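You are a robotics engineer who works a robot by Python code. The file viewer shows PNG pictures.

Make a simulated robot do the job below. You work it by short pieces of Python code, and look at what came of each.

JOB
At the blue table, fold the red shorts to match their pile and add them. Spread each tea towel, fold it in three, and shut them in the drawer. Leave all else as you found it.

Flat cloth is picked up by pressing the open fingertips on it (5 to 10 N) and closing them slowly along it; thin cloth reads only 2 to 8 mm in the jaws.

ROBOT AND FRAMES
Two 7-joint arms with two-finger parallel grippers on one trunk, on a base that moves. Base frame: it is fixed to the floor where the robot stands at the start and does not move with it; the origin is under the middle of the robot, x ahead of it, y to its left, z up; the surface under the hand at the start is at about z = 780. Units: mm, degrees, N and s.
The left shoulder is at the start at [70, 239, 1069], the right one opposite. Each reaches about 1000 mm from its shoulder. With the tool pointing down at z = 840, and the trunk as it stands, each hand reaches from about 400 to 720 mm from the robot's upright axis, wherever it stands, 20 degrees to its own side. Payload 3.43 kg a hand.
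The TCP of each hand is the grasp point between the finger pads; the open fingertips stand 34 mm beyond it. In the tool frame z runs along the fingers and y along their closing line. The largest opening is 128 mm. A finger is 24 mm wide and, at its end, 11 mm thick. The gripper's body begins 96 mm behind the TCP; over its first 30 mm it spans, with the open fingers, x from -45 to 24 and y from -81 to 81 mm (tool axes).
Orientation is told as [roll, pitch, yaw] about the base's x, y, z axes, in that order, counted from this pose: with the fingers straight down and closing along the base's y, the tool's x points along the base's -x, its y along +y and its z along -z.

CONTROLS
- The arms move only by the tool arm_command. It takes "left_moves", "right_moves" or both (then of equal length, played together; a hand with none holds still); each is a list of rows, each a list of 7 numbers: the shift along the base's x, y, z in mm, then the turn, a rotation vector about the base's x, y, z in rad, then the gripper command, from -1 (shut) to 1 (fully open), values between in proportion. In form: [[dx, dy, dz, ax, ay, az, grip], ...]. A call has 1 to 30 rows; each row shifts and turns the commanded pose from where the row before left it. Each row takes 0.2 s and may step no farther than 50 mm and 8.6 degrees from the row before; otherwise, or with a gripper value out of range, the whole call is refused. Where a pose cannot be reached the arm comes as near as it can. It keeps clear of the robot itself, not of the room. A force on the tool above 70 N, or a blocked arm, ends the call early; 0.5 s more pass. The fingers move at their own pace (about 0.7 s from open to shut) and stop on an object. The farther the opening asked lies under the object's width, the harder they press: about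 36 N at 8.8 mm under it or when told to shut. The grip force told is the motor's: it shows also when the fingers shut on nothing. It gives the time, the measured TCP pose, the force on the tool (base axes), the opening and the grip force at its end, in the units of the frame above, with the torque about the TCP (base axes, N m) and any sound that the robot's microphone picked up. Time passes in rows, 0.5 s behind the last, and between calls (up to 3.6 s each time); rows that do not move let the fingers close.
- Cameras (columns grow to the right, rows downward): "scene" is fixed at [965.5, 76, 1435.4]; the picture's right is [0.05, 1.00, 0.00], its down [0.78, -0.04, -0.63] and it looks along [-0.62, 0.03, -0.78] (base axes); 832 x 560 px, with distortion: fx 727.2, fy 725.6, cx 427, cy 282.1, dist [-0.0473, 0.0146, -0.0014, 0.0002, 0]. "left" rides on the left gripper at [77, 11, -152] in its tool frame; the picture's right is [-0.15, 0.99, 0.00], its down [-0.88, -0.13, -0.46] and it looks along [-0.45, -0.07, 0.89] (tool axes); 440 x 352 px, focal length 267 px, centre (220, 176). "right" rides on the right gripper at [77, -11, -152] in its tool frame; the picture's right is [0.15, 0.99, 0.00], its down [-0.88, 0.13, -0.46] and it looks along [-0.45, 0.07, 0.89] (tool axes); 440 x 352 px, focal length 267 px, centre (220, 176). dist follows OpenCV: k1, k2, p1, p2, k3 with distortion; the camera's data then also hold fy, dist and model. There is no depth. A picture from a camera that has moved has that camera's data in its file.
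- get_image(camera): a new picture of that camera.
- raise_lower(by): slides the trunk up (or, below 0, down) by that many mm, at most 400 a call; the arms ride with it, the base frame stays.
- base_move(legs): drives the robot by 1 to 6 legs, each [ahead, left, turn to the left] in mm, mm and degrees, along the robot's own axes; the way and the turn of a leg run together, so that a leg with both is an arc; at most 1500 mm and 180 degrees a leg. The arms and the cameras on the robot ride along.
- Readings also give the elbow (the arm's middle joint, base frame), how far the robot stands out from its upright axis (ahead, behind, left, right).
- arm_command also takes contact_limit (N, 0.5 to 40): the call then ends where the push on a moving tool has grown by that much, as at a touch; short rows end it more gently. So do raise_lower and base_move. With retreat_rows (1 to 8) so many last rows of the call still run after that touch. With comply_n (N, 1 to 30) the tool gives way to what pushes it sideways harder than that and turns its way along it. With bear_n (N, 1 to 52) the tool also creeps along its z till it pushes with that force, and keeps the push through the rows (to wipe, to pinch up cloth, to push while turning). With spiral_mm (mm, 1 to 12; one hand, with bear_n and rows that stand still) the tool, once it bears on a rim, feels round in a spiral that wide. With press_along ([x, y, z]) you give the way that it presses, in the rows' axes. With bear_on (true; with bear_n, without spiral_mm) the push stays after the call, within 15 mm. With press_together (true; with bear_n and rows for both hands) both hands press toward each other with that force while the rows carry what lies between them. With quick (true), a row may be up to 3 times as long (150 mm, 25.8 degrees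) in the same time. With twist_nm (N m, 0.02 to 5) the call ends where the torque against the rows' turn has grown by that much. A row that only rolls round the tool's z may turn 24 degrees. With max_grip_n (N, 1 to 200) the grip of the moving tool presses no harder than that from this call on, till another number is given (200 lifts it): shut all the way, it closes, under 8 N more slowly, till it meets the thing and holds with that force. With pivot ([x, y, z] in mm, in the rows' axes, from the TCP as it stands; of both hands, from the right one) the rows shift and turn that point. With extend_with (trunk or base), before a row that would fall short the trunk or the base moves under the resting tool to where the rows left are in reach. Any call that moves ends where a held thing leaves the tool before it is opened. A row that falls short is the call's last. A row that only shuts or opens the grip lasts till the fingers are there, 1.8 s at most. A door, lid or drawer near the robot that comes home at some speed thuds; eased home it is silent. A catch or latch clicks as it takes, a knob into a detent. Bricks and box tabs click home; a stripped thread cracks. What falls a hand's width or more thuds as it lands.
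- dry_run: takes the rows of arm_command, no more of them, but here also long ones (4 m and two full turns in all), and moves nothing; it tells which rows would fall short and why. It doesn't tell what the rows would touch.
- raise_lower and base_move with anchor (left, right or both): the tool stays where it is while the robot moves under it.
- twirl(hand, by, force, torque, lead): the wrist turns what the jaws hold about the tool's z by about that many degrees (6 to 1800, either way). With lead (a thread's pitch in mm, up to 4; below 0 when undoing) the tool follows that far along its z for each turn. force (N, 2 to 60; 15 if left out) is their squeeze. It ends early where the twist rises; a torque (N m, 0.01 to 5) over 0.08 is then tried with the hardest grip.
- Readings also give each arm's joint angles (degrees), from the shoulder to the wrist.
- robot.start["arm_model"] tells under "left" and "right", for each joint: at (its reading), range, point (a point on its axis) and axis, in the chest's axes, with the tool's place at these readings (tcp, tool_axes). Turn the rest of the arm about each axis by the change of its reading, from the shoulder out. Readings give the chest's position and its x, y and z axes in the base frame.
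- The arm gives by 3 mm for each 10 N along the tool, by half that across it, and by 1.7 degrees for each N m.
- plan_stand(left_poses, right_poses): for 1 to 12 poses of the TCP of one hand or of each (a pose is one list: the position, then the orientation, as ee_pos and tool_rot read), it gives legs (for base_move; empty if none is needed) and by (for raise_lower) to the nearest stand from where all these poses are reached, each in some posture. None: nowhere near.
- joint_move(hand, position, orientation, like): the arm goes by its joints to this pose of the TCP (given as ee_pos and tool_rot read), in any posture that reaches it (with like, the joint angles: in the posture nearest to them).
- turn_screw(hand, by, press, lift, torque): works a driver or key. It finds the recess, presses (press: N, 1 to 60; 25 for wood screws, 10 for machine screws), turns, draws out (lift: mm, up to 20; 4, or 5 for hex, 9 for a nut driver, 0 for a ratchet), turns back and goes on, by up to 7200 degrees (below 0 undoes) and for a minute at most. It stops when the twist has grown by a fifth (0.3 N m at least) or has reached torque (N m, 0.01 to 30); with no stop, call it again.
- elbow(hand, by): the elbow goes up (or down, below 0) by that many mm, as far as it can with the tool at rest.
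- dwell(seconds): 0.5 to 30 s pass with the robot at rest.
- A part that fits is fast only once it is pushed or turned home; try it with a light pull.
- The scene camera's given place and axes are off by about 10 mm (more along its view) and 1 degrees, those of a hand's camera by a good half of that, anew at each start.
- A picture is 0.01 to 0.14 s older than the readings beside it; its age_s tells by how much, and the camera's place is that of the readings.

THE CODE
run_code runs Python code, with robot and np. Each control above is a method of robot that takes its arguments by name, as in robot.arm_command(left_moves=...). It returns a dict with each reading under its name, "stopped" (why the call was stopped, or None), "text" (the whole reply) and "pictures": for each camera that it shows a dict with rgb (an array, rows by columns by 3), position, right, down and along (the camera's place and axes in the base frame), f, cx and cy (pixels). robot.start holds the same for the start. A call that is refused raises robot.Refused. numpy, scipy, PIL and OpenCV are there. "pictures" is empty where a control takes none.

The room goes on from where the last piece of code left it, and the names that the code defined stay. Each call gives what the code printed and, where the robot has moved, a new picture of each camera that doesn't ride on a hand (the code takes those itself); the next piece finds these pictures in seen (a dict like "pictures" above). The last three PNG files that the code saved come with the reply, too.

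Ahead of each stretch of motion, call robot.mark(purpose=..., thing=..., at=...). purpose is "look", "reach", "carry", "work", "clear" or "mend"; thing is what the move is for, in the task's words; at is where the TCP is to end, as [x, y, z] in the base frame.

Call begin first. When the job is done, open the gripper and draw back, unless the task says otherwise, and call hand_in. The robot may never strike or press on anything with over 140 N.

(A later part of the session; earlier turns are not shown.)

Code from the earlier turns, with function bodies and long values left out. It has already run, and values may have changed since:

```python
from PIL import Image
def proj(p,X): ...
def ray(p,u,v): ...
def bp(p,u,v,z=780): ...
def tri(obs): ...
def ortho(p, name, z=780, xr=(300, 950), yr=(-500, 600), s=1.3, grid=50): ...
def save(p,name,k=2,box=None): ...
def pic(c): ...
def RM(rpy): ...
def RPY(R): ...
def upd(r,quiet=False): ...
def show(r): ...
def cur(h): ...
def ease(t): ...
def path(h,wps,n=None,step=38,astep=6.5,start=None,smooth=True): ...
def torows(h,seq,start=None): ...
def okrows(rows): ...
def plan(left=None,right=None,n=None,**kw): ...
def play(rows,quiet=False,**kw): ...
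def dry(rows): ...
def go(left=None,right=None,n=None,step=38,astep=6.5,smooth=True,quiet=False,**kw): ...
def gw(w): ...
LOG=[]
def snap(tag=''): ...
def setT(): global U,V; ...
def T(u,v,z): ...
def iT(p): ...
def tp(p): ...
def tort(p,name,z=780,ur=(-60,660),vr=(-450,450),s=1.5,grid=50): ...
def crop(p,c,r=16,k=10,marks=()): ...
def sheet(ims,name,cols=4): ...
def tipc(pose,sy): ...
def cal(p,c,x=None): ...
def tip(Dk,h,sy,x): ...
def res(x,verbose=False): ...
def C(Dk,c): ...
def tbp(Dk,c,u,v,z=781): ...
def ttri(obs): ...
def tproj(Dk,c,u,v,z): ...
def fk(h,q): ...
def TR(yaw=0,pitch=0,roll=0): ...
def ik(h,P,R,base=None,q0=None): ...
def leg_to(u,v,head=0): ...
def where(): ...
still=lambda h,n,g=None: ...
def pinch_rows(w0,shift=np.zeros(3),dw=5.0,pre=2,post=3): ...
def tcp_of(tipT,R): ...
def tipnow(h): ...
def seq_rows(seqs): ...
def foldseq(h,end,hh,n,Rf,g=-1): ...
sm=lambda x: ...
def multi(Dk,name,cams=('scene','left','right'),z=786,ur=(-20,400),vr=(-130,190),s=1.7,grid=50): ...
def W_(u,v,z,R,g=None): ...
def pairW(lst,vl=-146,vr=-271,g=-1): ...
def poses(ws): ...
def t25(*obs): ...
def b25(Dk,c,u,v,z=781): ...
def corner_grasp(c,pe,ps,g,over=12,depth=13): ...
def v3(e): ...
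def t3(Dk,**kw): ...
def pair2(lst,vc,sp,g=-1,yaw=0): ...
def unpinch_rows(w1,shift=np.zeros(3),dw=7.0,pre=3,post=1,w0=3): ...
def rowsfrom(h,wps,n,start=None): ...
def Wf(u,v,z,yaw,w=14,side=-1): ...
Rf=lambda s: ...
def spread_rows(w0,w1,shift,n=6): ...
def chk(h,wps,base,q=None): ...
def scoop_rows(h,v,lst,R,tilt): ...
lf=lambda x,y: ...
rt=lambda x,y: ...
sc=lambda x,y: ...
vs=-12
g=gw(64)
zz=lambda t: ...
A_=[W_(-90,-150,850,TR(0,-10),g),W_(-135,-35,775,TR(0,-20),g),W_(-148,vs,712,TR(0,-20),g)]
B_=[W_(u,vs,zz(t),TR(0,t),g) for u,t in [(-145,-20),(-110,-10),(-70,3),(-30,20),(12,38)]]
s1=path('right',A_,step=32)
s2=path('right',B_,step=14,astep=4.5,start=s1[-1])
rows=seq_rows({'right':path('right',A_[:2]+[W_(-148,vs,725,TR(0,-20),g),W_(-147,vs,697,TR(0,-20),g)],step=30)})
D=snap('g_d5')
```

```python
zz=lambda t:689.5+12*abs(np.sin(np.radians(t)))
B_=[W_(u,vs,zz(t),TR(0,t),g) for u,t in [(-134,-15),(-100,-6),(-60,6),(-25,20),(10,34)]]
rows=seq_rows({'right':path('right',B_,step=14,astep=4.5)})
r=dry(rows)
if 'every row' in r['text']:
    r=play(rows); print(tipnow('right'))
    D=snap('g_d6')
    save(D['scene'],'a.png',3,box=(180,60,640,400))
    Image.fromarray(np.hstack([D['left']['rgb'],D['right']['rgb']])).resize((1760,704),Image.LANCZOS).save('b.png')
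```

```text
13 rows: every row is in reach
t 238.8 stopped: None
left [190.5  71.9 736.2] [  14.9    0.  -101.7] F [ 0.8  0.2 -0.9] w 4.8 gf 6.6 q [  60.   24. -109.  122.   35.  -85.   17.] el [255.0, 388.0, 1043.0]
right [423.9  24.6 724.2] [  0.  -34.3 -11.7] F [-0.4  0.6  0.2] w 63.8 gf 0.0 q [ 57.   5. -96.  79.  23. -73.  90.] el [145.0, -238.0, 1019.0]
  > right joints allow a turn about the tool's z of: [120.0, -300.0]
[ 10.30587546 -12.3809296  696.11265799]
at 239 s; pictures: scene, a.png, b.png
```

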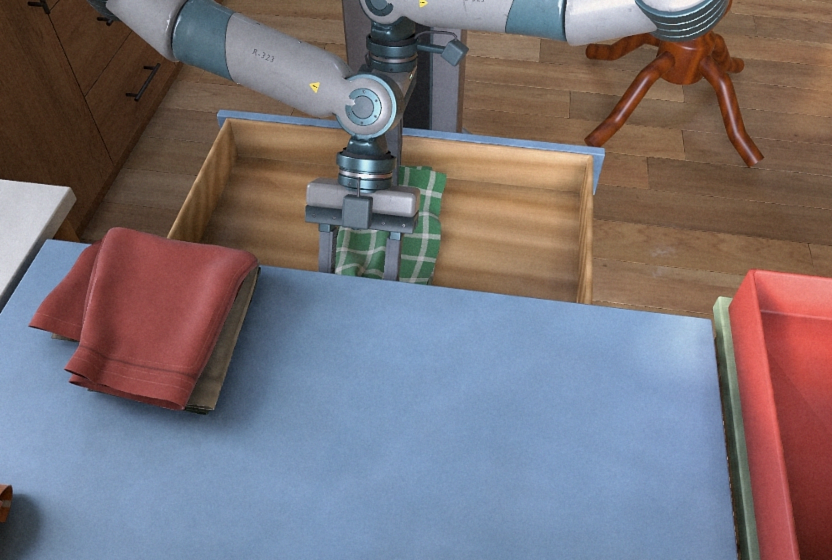

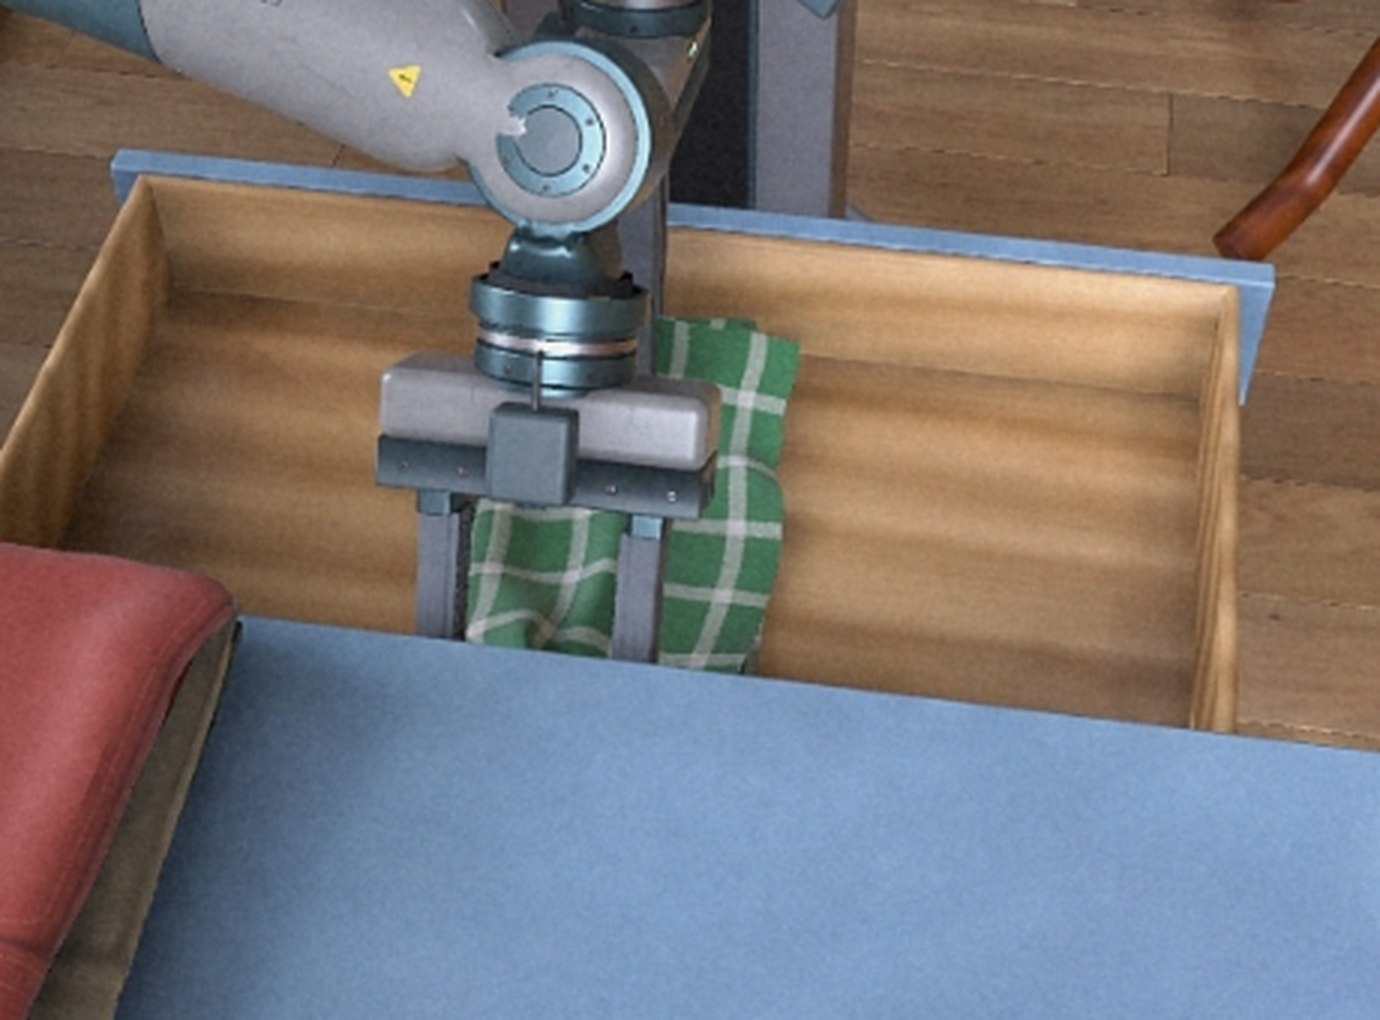

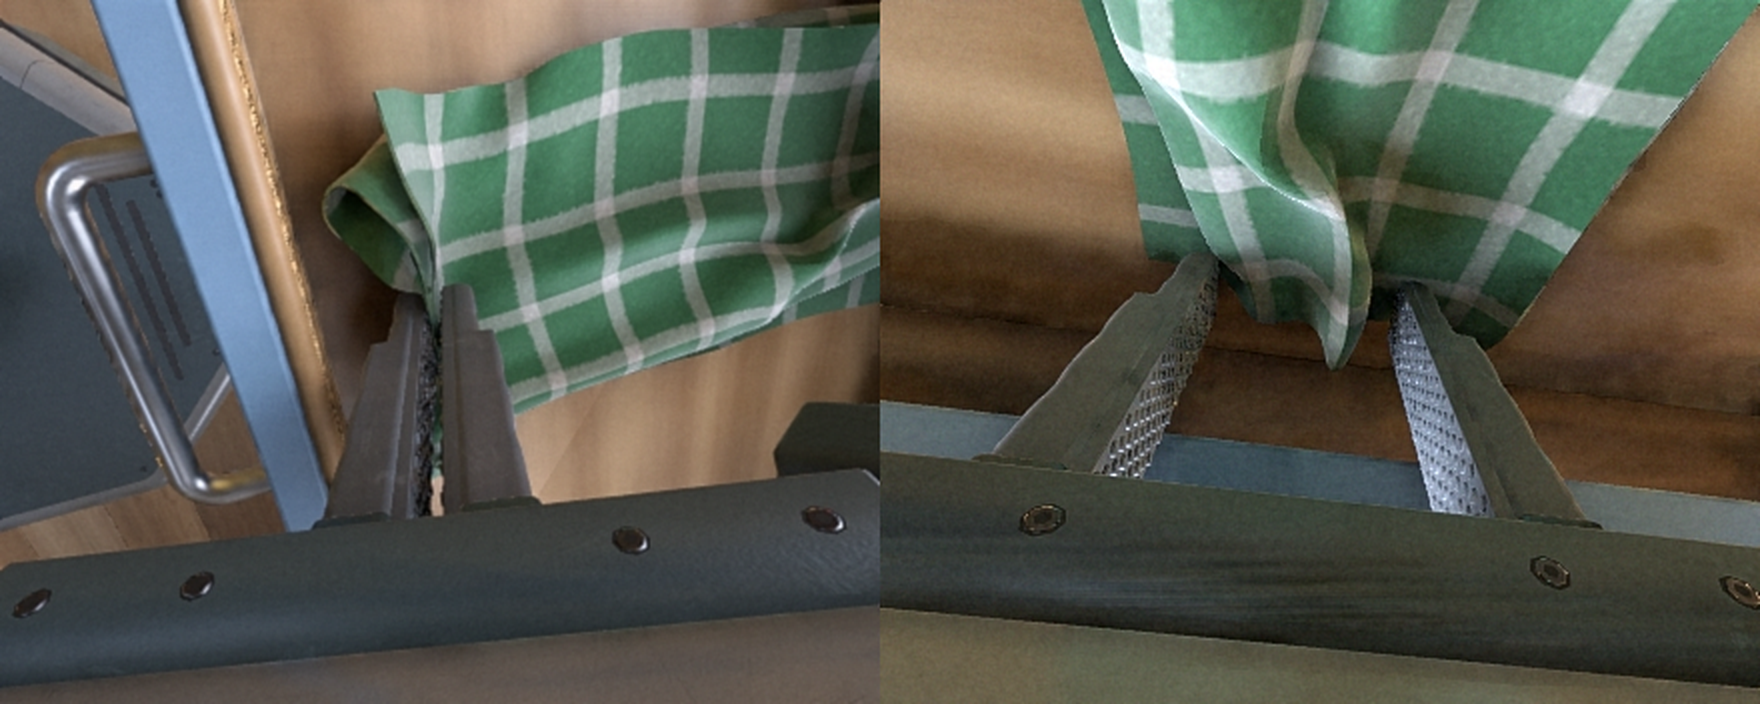

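```python
multi(D,'c.png',cams=('left','right'),z=690,ur=(-200,120),vr=(-130,110),s=3.2,grid=25)
print(tbp(D,'right',(1000-880)/2,335/2,685),tbp(D,'right',(1700-880)/2,405/2,685))
```

```text
[  92.4 -156.9  685. ] [ 74.4 192.3 685. ]
at 239 s; pictures: c.png
```

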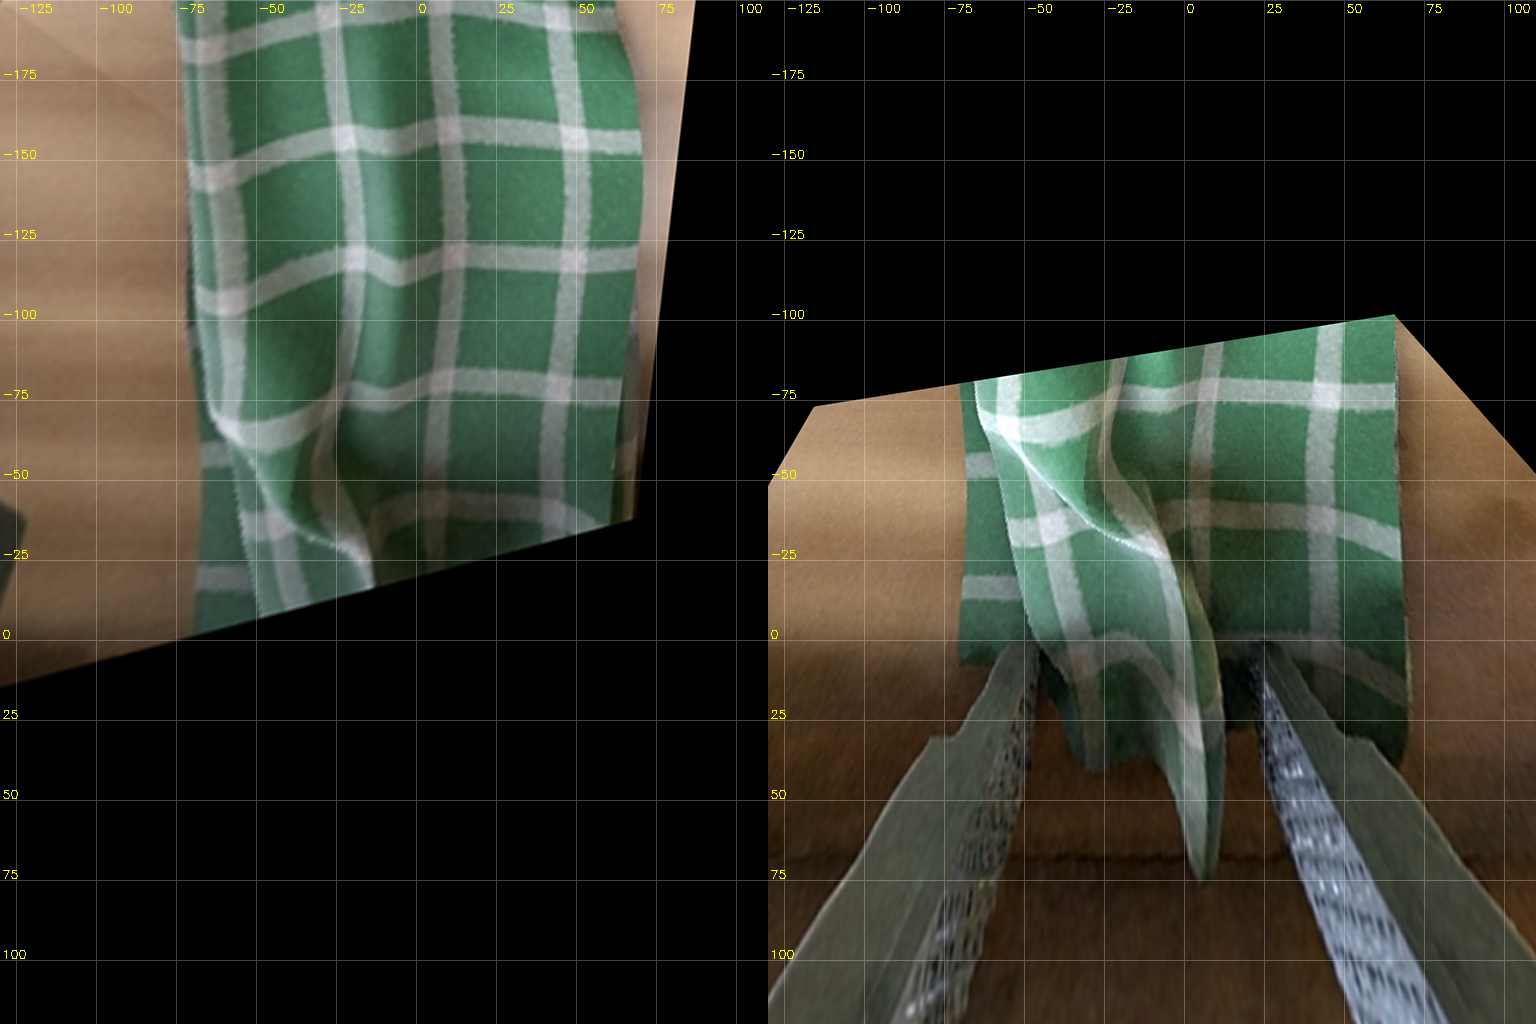

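```python
Rp=TR(0,25)
rows=plan(right=[W_(6,-12,708,TR(0,31),gw(62)),W_(-8,-7,709,Rp,gw(57)),W_(-9,-7,694,Rp,gw(57))],step=10)
r=play(rows,quiet=True); print(tipnow('right'),r['right_force'])
rows={'right':still('right',4,gw(57))+spread_rows(57,82,-12.5*V,n=5)}
r=play(rows,bear_n=7,press_along=[0,0,-1]); print(tipnow('right'))
D=snap('g_d7')
Image.fromarray(np.hstack([D['left']['rgb'],D['right']['rgb']])).resize((1760,704),Image.LANCZOS).save('b.png')
```

```text
[ -7.85053596  -7.08696831 694.06125505] [0.7, 0.2, 0.8]
t 242.8 stopped: None
left [190.3  72.  736.3] [ 1.500e+01 -1.000e-01 -1.017e+02] F [ 1.   0.4 -0.7] w 4.8 gf 6.8 q [  60.   24. -109.  122.   35.  -85.   17.] el [256.0, 388.0, 1043.0]
right [409.4  21.9 722.1] [  0.1 -25.  -11.5] F [0.7 2.7 6.7] w 81.8 gf 0.1 q [ 58.   6. -94.  79.  34. -73.  84.] el [149.0, -244.0, 1026.0]
  > right joints allow a turn about the tool's z of: [130.0, -290.0]
[ -8.13651093 -17.855749   691.28558217]
at 243 s; pictures: scene, b.png
```

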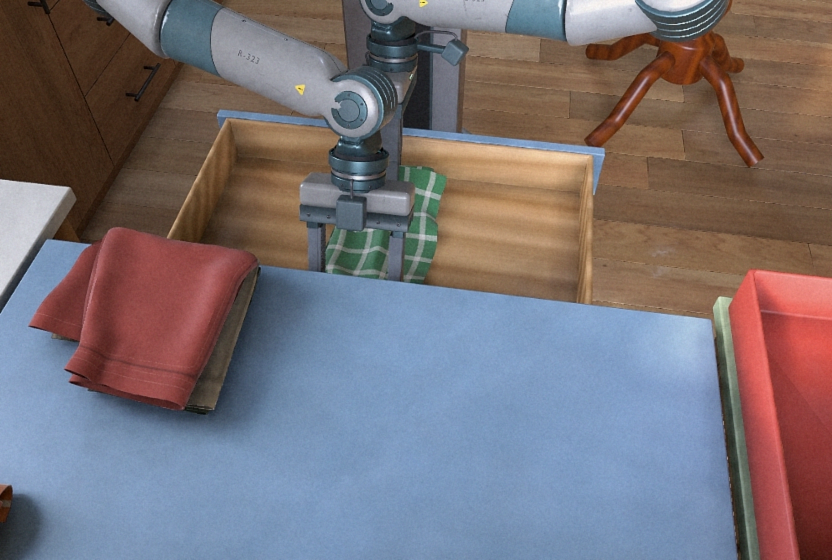

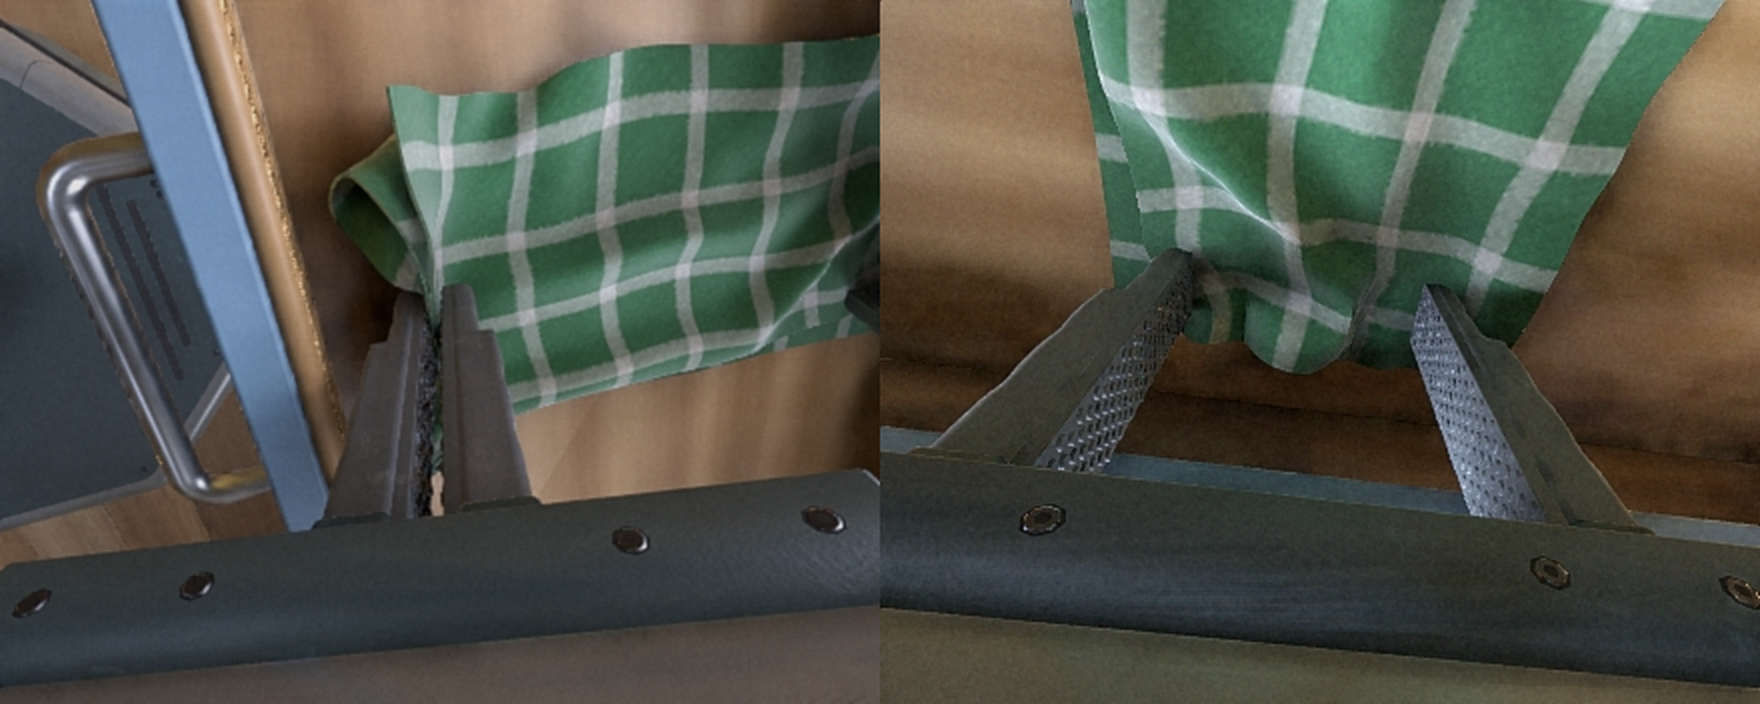

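```python
dv=-162*V+10*U
robot.mark(purpose='carry',thing='green tea towel',at=list(map(float,cur('left')[0]+dv)))
n=11; s=np.diff(np.r_[0,ease(np.arange(1,n+1)/n)])
rows={'left':[[*map(float,dv*k),0,0,0,-1] for k in s],'right':[[*map(float,dv*k),0,0,0,gw(82)] for k in s]}
r=dry(rows)
if 'every row' in r['text']:
    r=play(rows); print(tipnow('left'),tipnow('right'))
    D=snap('g_d8')
    save(D['scene'],'a.png',3,box=(120,60,580,400))
    Image.fromarray(np.hstack([D['left']['rgb'],D['right']['rgb']])).resize((1760,704),Image.LANCZOS).save('b.png')
```

```text
11 rows: every row is in reach
t 245.5 stopped: None
left [166.6 -89.8 736.6] [ 1.490e+01  1.000e-01 -1.017e+02] F [ 1.   0.2 -0.8] w 4.8 gf 6.8 q [  58.    3. -105.  104.   41.  -88.   18.] el [241.0, 228.0, 1021.0]
right [ 386.1 -139.7  722.1] [  0.2 -25.1 -11.5] F [1.1 2.6 6.6] w 81.8 gf 0.1 q [ 58.  26. -93.  91.  34. -68.  79.] el [97.0, -380.0, 1043.0]
  > left joints allow a turn about the tool's z of: [220.0, -200.0]
  > right joints allow a turn about the tool's z of: [130.0, -290.0]
[-228.86665782 -176.52384434  703.74326335] [   1.87151054 -180.76357113  691.31084841]
at 245 s; pictures: scene, a.png, b.png
```

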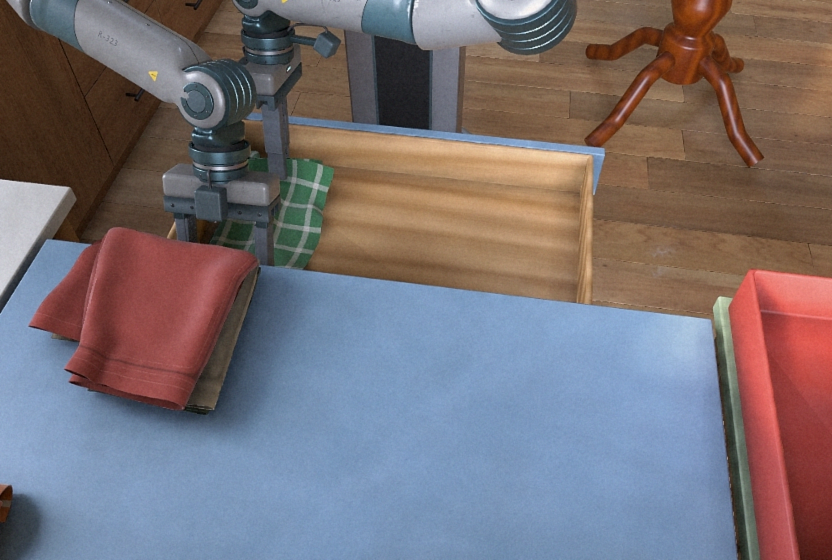

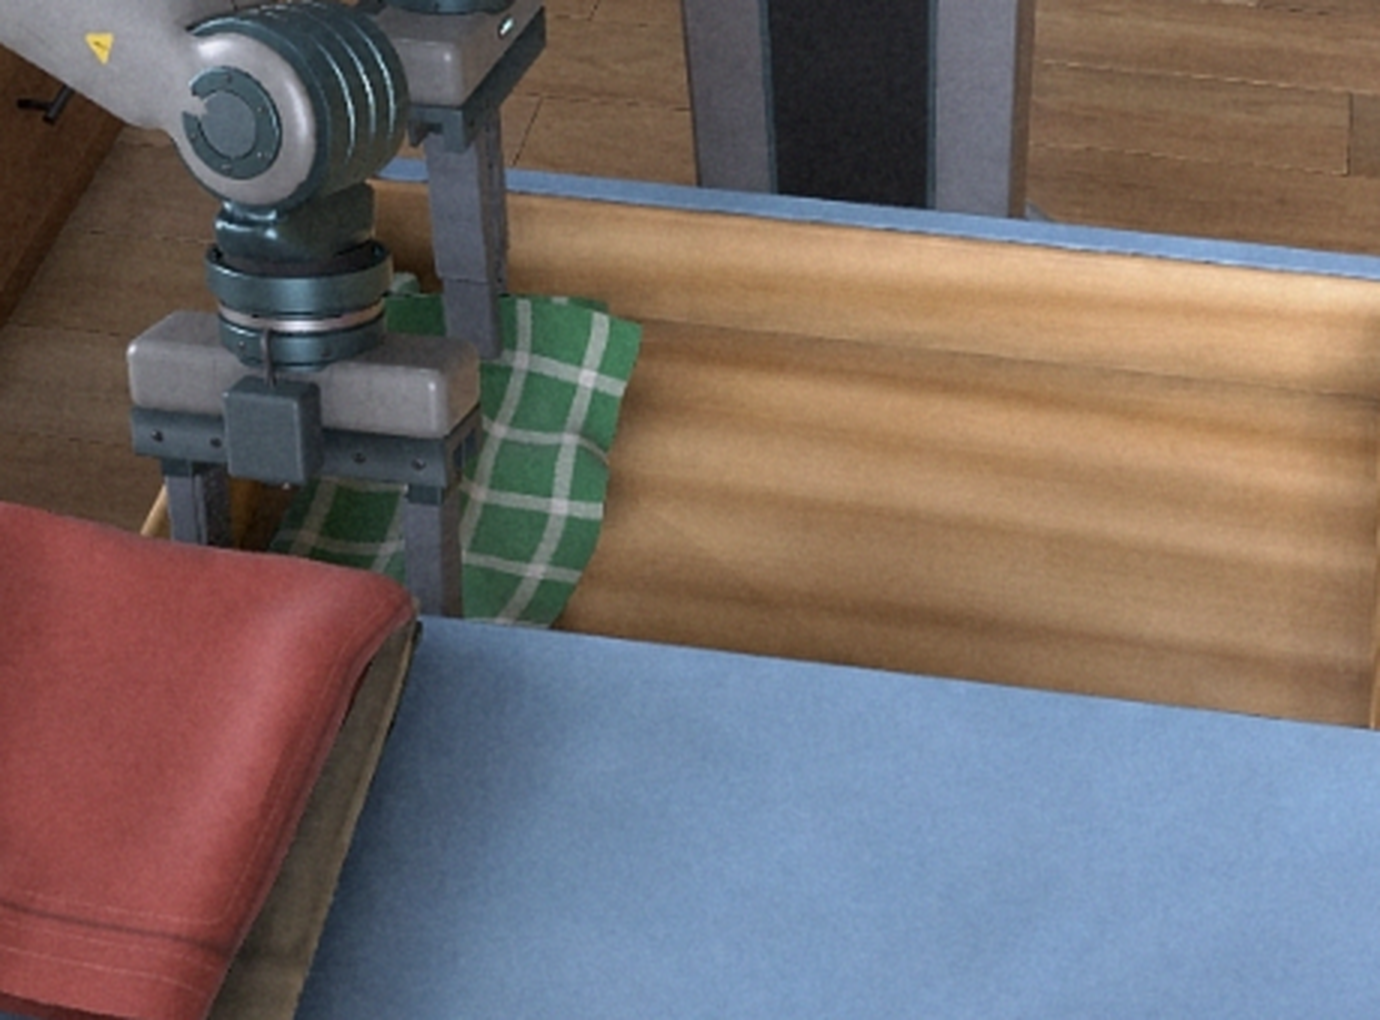

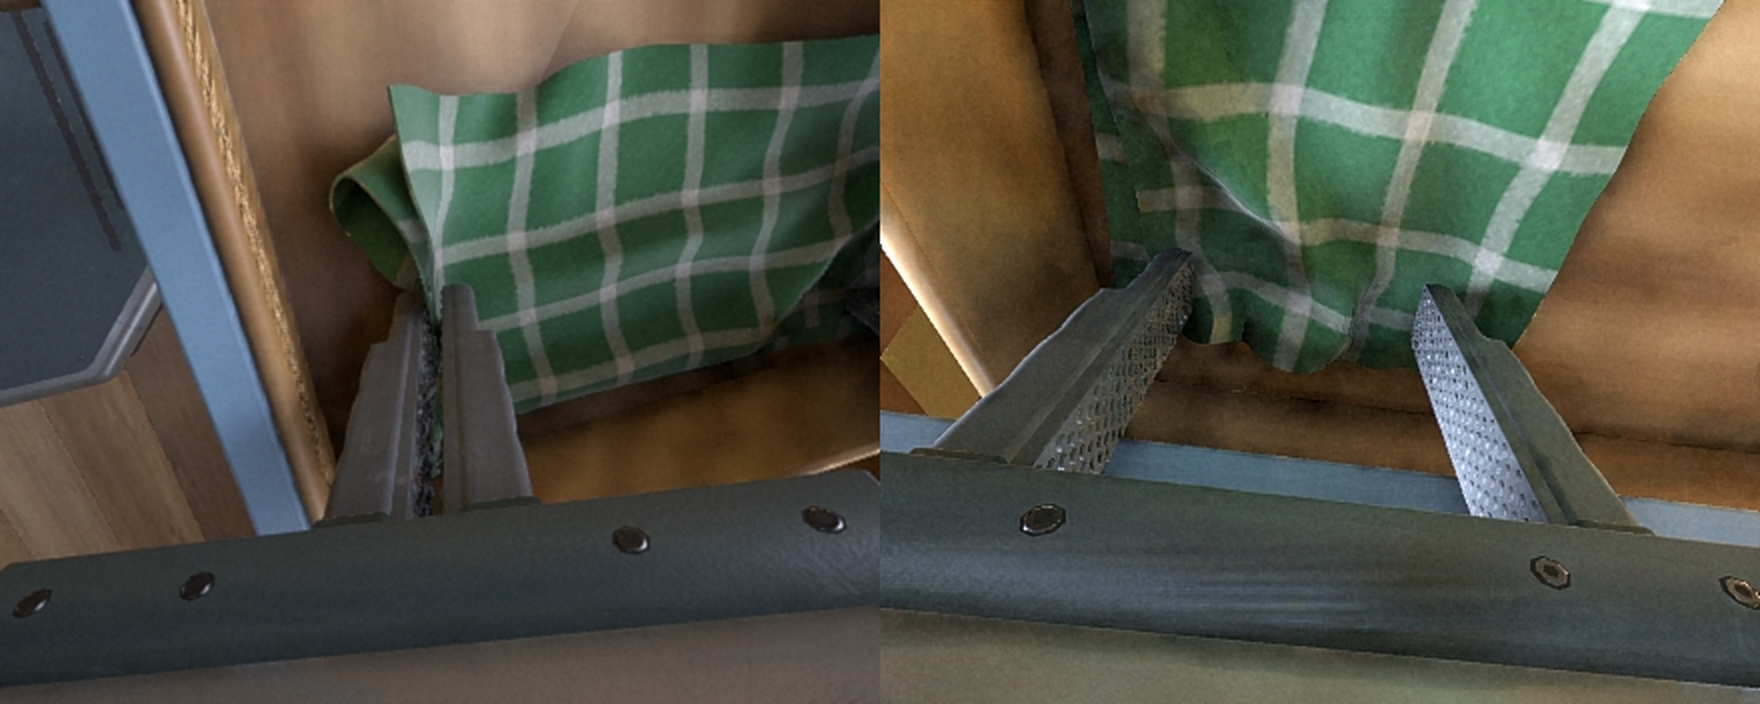

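```python
robot.mark(purpose='clear',thing='green tea towel',at=list(map(float,W_(-200,-100,850,TR(-70,10))[0])))
l0=tipnow('left'); p0,R0l=cur('left'); pr,Rr=cur('right')
sl=[(p0,R0l,gw(20))]*2+path('left',[W_(-236,-176.5,722,TR(-90,11),gw(20)),W_(-240,-176.5,752,TR(-90,10),gw(20)),W_(-232,-160,800,TR(-85,10),gw(26)),W_(-190,-70,850,TR(-70,8),gw(34))],step=24,start=(p0,R0l,gw(20)))
rows=seq_rows({'left':sl})
r=dry(rows)
if 'every row' in r['text']:
    r=play(rows); print(tipnow('left'),tipnow('right'))
    D=snap('g_d9')
    save(D['scene'],'a.png',3,box=(120,60,580,400))
    Image.fromarray(np.hstack([D['left']['rgb'],D['right']['rgb']])).resize((1760,704),Image.LANCZOS).save('b.png')
```

```text
11 rows: every row is in reach
t 248.4 stopped: None
left [230.7   6.3 883.5] [  7.4  -2.9 -82. ] F [ 0.2 -0.7 -0.7] w 32.8 gf 0.1 q [ 67.  19. -87. 120.  60. -98.  28.] el [286.0, 339.0, 1091.0]
right [ 386.1 -139.7  722.1] [  0.1 -25.  -11.5] F [1.1 2.2 6.7] w 81.8 gf 0.2 q [ 58.  26. -93.  91.  34. -68.  79.] el [96.0, -380.0, 1043.0]
  > left joints allow a turn about the tool's z of: [230.0, -150.0]
[-189.63107463  -69.60904696  849.82635968] [   1.81802452 -180.82309918  691.28558217]
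at 248 s; pictures: scene, a.png, b.png
```

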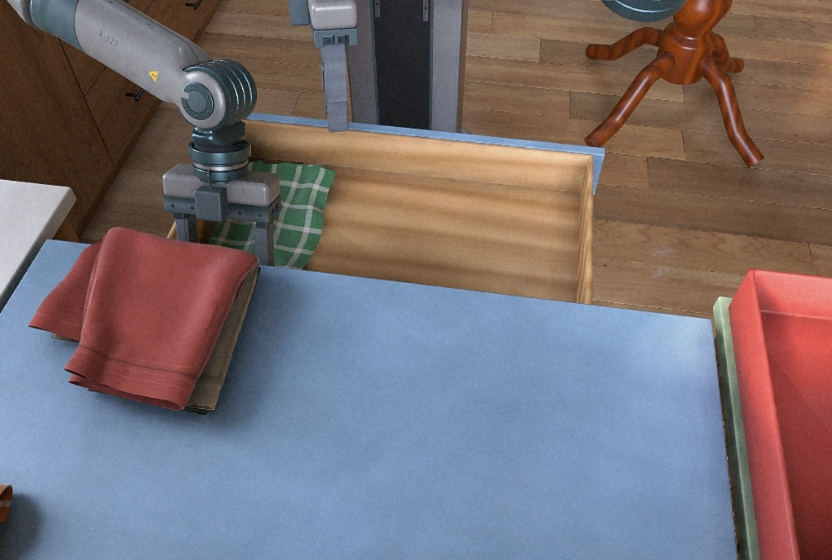

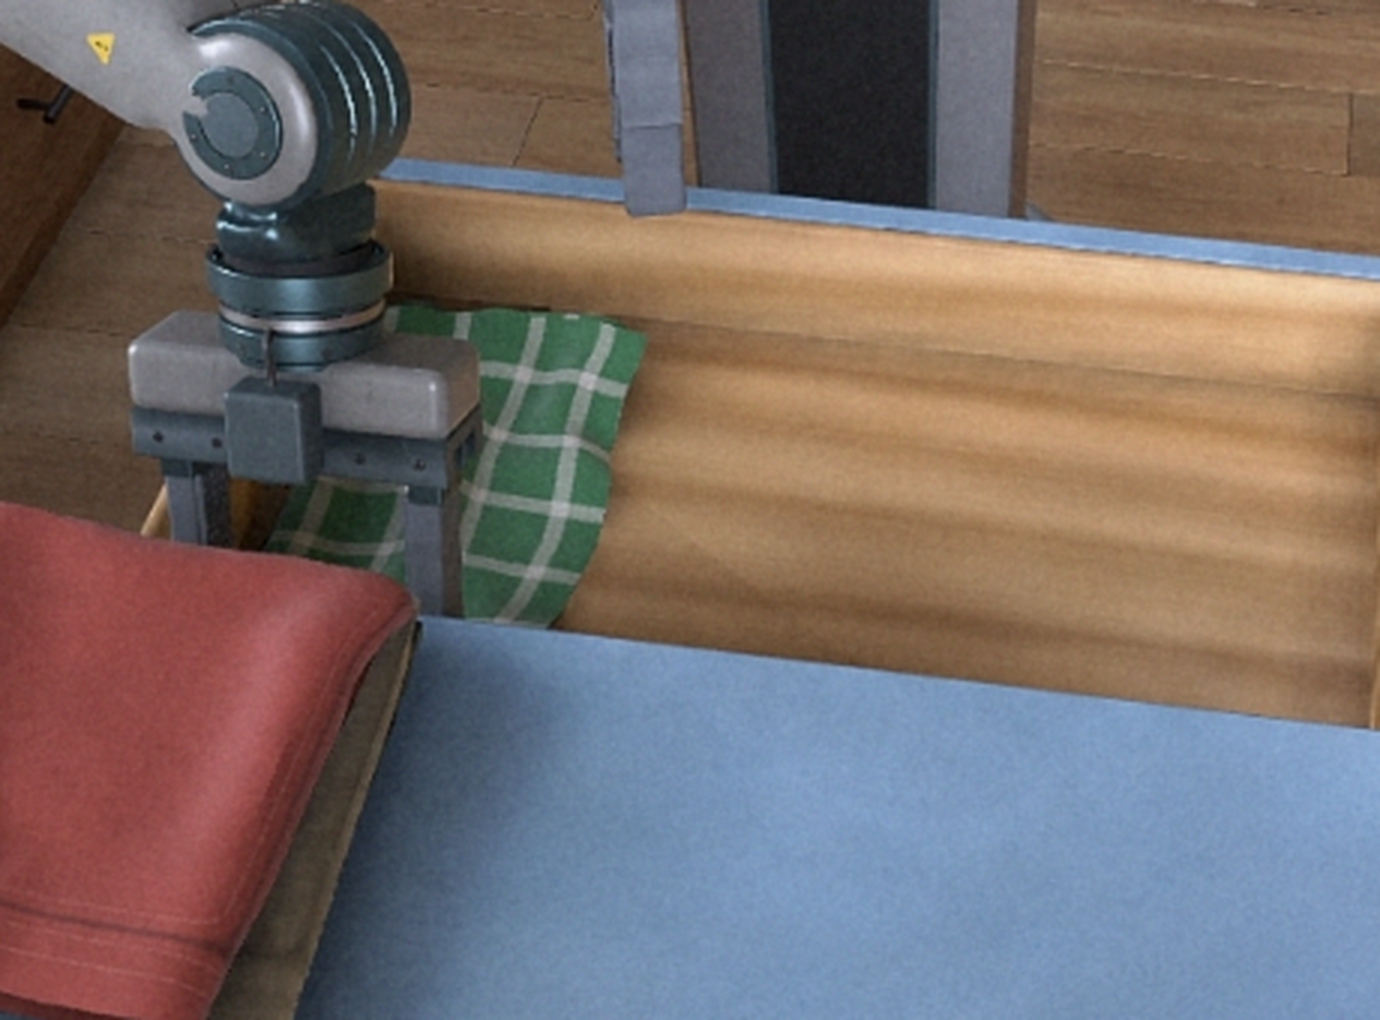

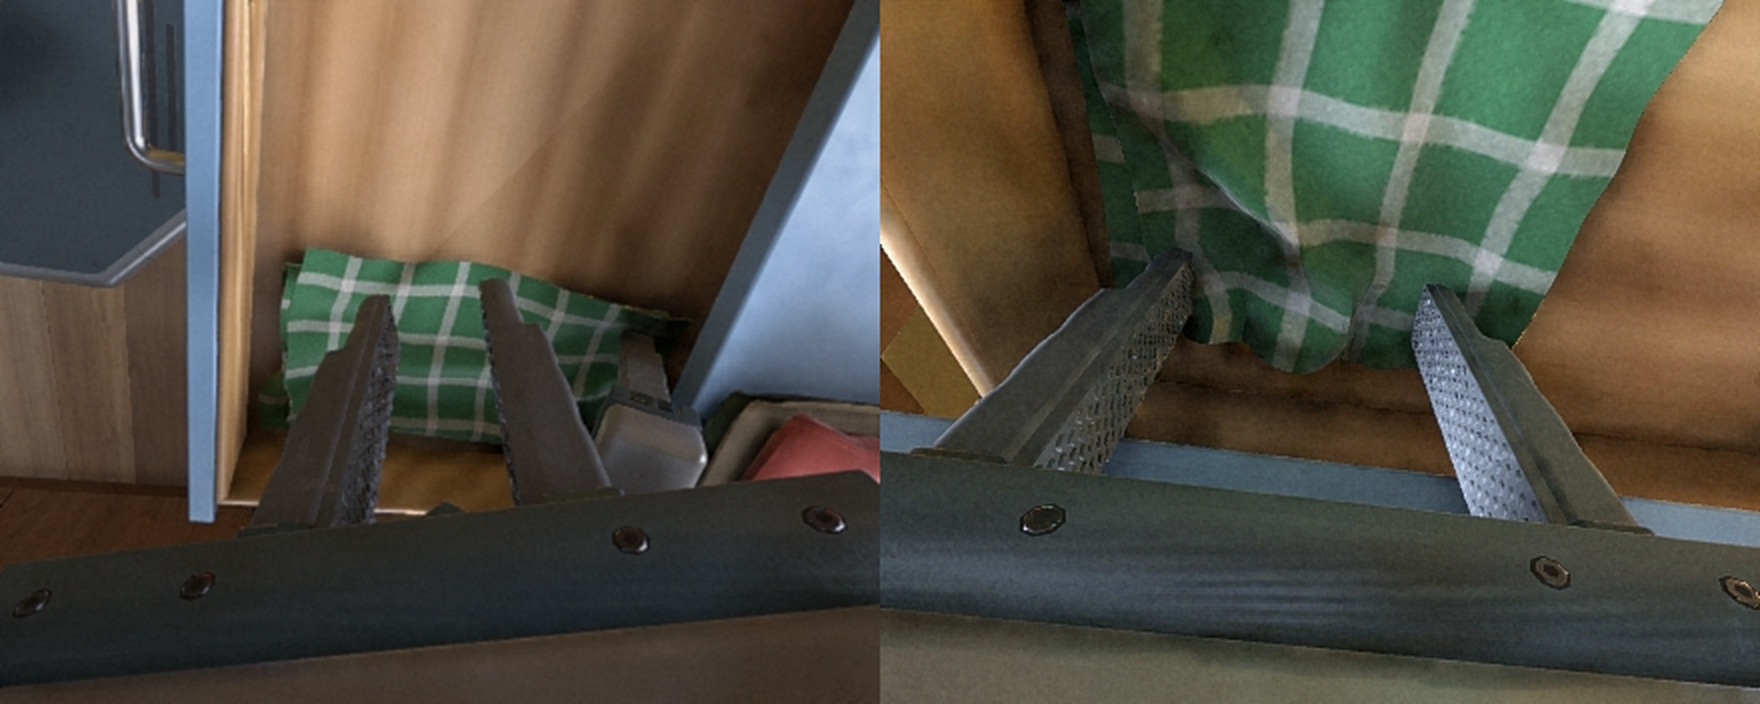

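```python
L={d.get('tag'):d for d in LOG}
def cover(pt,cams=('left','right')):
    out=[]
    for d in LOG:
        for c in cams:
            if c not in d: continue
            p=C(d,c); uv=proj(p,T(*pt)[None])[0]
            if np.all(np.isfinite(uv)) and 20<uv[0]<420 and 10<uv[1]<240: out.append((d.get('tag'),c,np.round(uv).tolist(),round(float(np.linalg.norm(p['position']-T(*pt))))))
    return out
print(cover((480,260,790))); print(cover((450,-250,800)))
```

```text
[('look1', 'left', [153.0, 221.0], 682), ('look1', 'right', [328.0, 197.0], 660), ('after drive', 'left', [114.0, 183.0], 619), ('after drive', 'right', [324.0, 153.0], 559), ('g_hi', 'left', [354.0, 155.0], 403), ('g_hover', 'left', [398.0, 192.0], 325), ('g_lift', 'left', [259.0, 118.0], 572), ('g_lift', 'right', [371.0, 141.0], 659), ('g_hang', 'left', [212.0, 163.0], 536), ('g_hang', 'right', [334.0, 173.0], 587), ('g_c4', 'left', [414.0, 232.0], 282), ('g_c5', 'left', [413.0, 232.0], 282), ('g_c6', 'left', [413.0, 232.0], 282), ('g_c6', 'right', [355.0, 234.0], 536), ('g_c7', 'left', [413.0, 232.0], 282), ('g_c8', 'left', [413.0, 232.0], 282), ('g_c9', 'left', [413.0, 232.0], 282), ('g_f2', 'right', [344.0, 235.0], 495)]
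[('look1', 'right', [96.0, 163.0], 608), ('after drive', 'right', [66.0, 153.0], 619), ('overpile', 'left', [332.0, 140.0], 511), ('overpile', 'right', [102.0, 86.0], 483), ('overpile2', 'left', [333.0, 140.0], 510), ('overpile2', 'right', [102.0, 86.0], 483), ('lay1', 'left', [301.0, 137.0], 530), ('lay1', 'right', [136.0, 87.0], 502), ('lay2', 'left', [290.0, 126.0], 610), ('lay2', 'right', [146.0, 80.0], 583), ('laid', 'left', [298.0, 124.0], 618), ('laid', 'right', [141.0, 76.0], 611), ('laid2', 'left', [385.0, 153.0], 636), ('laid2', 'right', [33.0, 106.0], 611), ('g_hi', 'right', [115.0, 78.0], 340), ('g_hover', 'right', [73.0, 93.0], 249), ('g_lift', 'right', [126.0, 94.0], 564), ('g_hang', 'right', [70.0, 127.0], 561), ('g_c5', 'right', [34.0, 207.0], 496), ('g_c6', 'right', [46.0, 199.0], 488), ('g_d1', 'left', [311.0, 158.0], 763), ('g_d2', 'left', [298.0, 171.0], 697), ('g_d3', 'left', [294.0, 167.0], 707)]
at 248 s; pictures: none, as the robot has not moved
```

```python
ims=[tort(C(L[t],c),None,z=783,ur=(340,640),vr=(80,440),s=2.4) for t,c in [('g_hi','left'),('g_hang','left')]]
Image.fromarray(np.hstack(ims)).save('a.png')
ims=[tort(C(L[t],c),None,z=790,ur=(280,640),vr=(-420,-100),s=2.6) for t,c in [('g_hi','right'),('overpile','left')]]
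Image.fromarray(np.hstack(ims)).save('b.png')
a=Image.fromarray(L['g_hi']['left']['rgb']).crop((240,40,440,260)).resize((800,880),Image.LANCZOS)
b=Image.fromarray(L['g_hover']['right']['rgb']).crop((0,0,200,220)).resize((800,880),Image.LANCZOS)
Image.fromarray(np.hstack([a,b])).save('c.png')
```

```text
at 248 s; pictures: a.png, b.png, c.png
```

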